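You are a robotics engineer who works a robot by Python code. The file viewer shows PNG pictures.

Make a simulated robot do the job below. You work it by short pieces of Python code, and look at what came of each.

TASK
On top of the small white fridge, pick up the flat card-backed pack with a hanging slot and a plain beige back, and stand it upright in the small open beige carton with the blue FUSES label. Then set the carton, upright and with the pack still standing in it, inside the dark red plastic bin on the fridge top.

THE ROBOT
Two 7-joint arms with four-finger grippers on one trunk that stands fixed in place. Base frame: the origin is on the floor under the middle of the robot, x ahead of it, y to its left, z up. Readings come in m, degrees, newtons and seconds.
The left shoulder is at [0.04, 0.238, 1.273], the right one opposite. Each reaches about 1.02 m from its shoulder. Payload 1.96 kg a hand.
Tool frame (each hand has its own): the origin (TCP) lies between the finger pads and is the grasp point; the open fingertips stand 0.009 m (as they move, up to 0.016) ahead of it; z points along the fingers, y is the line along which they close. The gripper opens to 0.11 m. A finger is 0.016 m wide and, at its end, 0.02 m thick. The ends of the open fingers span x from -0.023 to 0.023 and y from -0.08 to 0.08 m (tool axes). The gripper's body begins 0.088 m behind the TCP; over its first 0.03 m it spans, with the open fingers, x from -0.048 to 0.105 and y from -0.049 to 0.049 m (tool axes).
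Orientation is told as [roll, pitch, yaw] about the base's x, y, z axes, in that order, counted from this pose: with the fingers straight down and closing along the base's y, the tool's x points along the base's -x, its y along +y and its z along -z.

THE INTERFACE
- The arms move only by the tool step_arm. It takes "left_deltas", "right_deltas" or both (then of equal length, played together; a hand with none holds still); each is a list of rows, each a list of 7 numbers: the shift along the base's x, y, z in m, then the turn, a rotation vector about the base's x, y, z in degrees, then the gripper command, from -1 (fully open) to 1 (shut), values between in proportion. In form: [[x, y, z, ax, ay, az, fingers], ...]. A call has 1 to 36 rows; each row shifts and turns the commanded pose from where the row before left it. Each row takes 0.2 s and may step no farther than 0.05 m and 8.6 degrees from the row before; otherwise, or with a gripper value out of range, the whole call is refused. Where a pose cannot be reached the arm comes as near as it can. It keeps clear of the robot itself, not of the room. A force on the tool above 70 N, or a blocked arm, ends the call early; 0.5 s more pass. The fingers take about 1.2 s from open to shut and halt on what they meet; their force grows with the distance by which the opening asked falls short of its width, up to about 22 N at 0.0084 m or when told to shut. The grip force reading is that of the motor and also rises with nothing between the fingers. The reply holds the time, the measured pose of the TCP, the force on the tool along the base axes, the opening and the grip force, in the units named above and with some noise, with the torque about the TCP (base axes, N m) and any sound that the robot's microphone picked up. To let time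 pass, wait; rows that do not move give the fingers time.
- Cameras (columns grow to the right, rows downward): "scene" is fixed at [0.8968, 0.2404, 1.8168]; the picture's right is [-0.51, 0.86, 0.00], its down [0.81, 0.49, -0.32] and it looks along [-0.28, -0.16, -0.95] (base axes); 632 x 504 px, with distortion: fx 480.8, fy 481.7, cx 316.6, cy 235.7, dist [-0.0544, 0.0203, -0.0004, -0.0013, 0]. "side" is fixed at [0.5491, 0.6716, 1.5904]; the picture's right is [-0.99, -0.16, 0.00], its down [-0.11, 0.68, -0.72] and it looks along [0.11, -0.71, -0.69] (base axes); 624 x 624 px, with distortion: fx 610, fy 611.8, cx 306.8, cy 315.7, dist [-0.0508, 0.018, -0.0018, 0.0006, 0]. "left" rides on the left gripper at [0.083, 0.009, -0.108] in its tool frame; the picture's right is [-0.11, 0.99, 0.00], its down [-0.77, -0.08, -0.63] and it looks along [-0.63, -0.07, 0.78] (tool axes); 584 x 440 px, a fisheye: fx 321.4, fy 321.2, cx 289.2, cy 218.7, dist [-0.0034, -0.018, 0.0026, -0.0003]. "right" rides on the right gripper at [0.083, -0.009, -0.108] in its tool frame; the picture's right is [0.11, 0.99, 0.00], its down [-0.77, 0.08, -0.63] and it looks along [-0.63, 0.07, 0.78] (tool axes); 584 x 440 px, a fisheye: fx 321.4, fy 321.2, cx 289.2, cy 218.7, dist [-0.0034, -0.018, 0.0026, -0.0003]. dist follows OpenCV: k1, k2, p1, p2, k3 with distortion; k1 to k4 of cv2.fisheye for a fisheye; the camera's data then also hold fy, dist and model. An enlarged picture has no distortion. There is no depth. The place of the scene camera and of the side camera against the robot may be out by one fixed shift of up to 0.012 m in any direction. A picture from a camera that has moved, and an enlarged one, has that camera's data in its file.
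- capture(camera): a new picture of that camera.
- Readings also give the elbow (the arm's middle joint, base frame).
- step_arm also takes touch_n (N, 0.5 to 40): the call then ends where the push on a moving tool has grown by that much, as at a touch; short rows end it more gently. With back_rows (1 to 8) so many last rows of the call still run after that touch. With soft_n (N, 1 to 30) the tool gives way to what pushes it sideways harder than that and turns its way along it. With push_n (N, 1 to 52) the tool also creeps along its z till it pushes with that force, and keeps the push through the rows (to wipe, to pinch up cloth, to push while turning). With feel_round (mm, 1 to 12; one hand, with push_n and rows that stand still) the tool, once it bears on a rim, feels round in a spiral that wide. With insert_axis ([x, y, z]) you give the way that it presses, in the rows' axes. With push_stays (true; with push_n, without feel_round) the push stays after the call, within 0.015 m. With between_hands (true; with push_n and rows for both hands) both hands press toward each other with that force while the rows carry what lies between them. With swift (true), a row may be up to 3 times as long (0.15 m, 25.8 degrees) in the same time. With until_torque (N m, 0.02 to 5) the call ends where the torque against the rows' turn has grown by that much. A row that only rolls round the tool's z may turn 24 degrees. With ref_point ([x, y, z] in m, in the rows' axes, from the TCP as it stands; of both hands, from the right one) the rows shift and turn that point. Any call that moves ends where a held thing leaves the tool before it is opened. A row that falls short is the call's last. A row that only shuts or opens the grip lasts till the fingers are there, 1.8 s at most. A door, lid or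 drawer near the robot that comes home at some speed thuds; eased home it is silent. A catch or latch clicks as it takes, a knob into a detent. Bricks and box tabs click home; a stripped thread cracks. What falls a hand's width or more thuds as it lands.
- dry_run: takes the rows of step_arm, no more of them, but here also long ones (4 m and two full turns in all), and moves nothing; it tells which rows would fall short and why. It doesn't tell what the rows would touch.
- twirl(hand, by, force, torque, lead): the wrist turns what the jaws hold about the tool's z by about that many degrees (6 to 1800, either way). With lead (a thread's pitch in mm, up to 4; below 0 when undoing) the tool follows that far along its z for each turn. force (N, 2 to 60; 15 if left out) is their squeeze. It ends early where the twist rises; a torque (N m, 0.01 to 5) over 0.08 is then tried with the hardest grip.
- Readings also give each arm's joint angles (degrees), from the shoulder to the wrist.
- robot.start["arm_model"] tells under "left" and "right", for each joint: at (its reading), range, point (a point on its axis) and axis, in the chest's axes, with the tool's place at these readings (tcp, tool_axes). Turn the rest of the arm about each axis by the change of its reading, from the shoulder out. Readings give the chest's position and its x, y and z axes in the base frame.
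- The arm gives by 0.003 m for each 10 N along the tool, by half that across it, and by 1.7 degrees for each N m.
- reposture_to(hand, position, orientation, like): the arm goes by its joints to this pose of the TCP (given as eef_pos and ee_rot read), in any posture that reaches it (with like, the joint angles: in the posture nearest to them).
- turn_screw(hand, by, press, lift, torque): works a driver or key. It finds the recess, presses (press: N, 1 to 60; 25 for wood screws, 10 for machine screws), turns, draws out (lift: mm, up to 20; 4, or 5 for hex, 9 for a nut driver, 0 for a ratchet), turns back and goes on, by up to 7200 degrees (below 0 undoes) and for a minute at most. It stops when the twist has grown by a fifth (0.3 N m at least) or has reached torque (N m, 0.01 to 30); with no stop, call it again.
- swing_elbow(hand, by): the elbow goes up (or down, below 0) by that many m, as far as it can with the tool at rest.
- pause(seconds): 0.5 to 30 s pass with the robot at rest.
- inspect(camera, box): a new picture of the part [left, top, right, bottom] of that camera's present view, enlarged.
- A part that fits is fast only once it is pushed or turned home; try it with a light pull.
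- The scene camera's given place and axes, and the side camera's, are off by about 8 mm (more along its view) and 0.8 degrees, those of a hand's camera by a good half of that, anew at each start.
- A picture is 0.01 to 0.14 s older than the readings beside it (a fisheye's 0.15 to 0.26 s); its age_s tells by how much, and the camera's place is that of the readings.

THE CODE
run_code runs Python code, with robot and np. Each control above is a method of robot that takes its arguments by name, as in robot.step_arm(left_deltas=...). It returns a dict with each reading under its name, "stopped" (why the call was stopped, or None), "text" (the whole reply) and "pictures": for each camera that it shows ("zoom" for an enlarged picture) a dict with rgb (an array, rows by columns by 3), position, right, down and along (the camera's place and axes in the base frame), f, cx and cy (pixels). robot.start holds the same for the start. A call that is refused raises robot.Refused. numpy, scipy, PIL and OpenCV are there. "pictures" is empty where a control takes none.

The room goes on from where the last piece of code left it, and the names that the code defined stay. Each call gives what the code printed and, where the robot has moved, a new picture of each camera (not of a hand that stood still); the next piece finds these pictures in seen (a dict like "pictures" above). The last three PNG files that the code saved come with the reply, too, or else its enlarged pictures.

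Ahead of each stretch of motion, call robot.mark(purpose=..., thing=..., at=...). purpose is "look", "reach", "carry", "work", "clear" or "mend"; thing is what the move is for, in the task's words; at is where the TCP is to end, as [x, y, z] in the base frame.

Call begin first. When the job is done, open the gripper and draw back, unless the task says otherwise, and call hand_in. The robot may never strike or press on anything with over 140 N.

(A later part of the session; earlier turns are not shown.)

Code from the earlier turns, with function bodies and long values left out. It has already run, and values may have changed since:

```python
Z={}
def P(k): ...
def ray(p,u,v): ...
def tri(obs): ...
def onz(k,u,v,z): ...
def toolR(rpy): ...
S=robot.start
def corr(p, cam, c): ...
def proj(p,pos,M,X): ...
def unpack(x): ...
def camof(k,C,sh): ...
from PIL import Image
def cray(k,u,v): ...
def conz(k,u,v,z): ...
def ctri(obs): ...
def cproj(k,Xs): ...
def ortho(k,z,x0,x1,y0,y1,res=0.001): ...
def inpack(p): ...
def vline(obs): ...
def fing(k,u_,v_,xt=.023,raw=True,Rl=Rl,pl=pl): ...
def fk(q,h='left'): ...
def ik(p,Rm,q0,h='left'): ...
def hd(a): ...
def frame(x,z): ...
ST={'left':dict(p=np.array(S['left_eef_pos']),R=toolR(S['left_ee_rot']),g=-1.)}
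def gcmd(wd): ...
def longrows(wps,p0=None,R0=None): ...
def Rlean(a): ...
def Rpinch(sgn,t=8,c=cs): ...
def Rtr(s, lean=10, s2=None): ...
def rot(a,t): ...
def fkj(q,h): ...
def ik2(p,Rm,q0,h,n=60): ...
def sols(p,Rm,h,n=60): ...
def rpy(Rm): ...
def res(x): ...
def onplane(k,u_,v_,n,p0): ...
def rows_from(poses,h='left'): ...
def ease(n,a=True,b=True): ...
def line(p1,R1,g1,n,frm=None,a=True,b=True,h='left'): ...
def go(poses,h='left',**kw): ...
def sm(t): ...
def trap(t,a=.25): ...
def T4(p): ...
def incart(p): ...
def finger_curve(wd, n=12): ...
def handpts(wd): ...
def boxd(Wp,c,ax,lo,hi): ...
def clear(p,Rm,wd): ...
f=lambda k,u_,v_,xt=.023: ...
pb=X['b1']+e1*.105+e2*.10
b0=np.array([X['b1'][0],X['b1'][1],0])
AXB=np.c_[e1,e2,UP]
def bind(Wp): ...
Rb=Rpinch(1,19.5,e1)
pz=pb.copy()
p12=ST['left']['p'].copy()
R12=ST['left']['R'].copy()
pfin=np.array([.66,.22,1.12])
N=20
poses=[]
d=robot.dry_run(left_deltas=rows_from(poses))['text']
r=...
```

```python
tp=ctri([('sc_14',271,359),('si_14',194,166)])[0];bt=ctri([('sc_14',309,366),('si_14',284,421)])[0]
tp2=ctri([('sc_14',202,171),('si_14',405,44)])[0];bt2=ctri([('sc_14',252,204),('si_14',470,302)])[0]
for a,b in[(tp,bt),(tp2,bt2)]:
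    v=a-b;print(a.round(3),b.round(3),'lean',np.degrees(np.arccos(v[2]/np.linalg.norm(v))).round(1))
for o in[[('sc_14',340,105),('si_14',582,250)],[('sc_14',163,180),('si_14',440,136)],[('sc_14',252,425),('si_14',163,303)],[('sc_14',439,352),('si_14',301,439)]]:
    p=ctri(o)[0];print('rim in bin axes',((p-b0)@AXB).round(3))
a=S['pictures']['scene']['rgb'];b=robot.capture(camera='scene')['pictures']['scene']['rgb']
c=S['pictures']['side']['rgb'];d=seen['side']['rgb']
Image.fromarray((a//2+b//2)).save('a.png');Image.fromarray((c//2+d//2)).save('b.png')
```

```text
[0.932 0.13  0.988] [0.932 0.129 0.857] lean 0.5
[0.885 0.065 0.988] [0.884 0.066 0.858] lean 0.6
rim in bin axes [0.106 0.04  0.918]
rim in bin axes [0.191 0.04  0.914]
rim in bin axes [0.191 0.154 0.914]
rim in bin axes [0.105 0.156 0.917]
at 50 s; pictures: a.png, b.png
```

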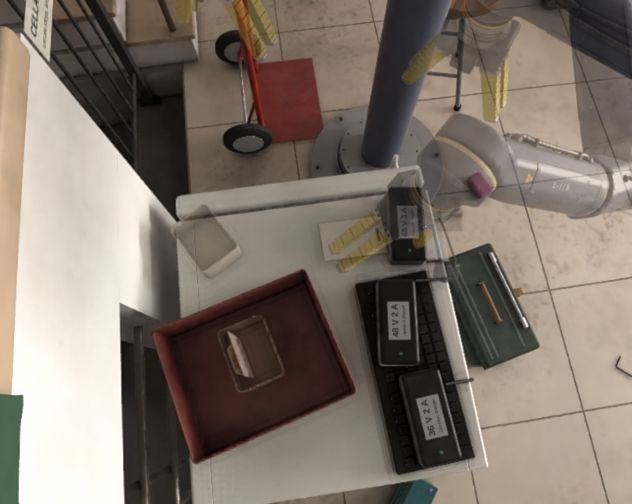

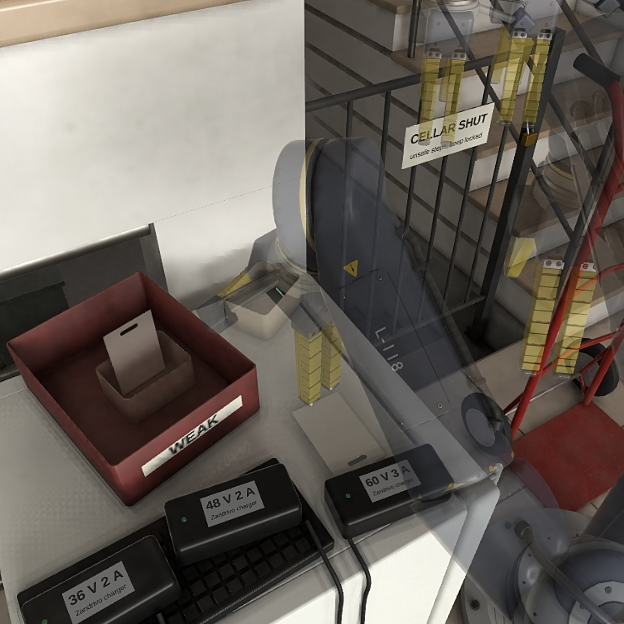

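Request:
hand_in()

```text
Handed in.
```

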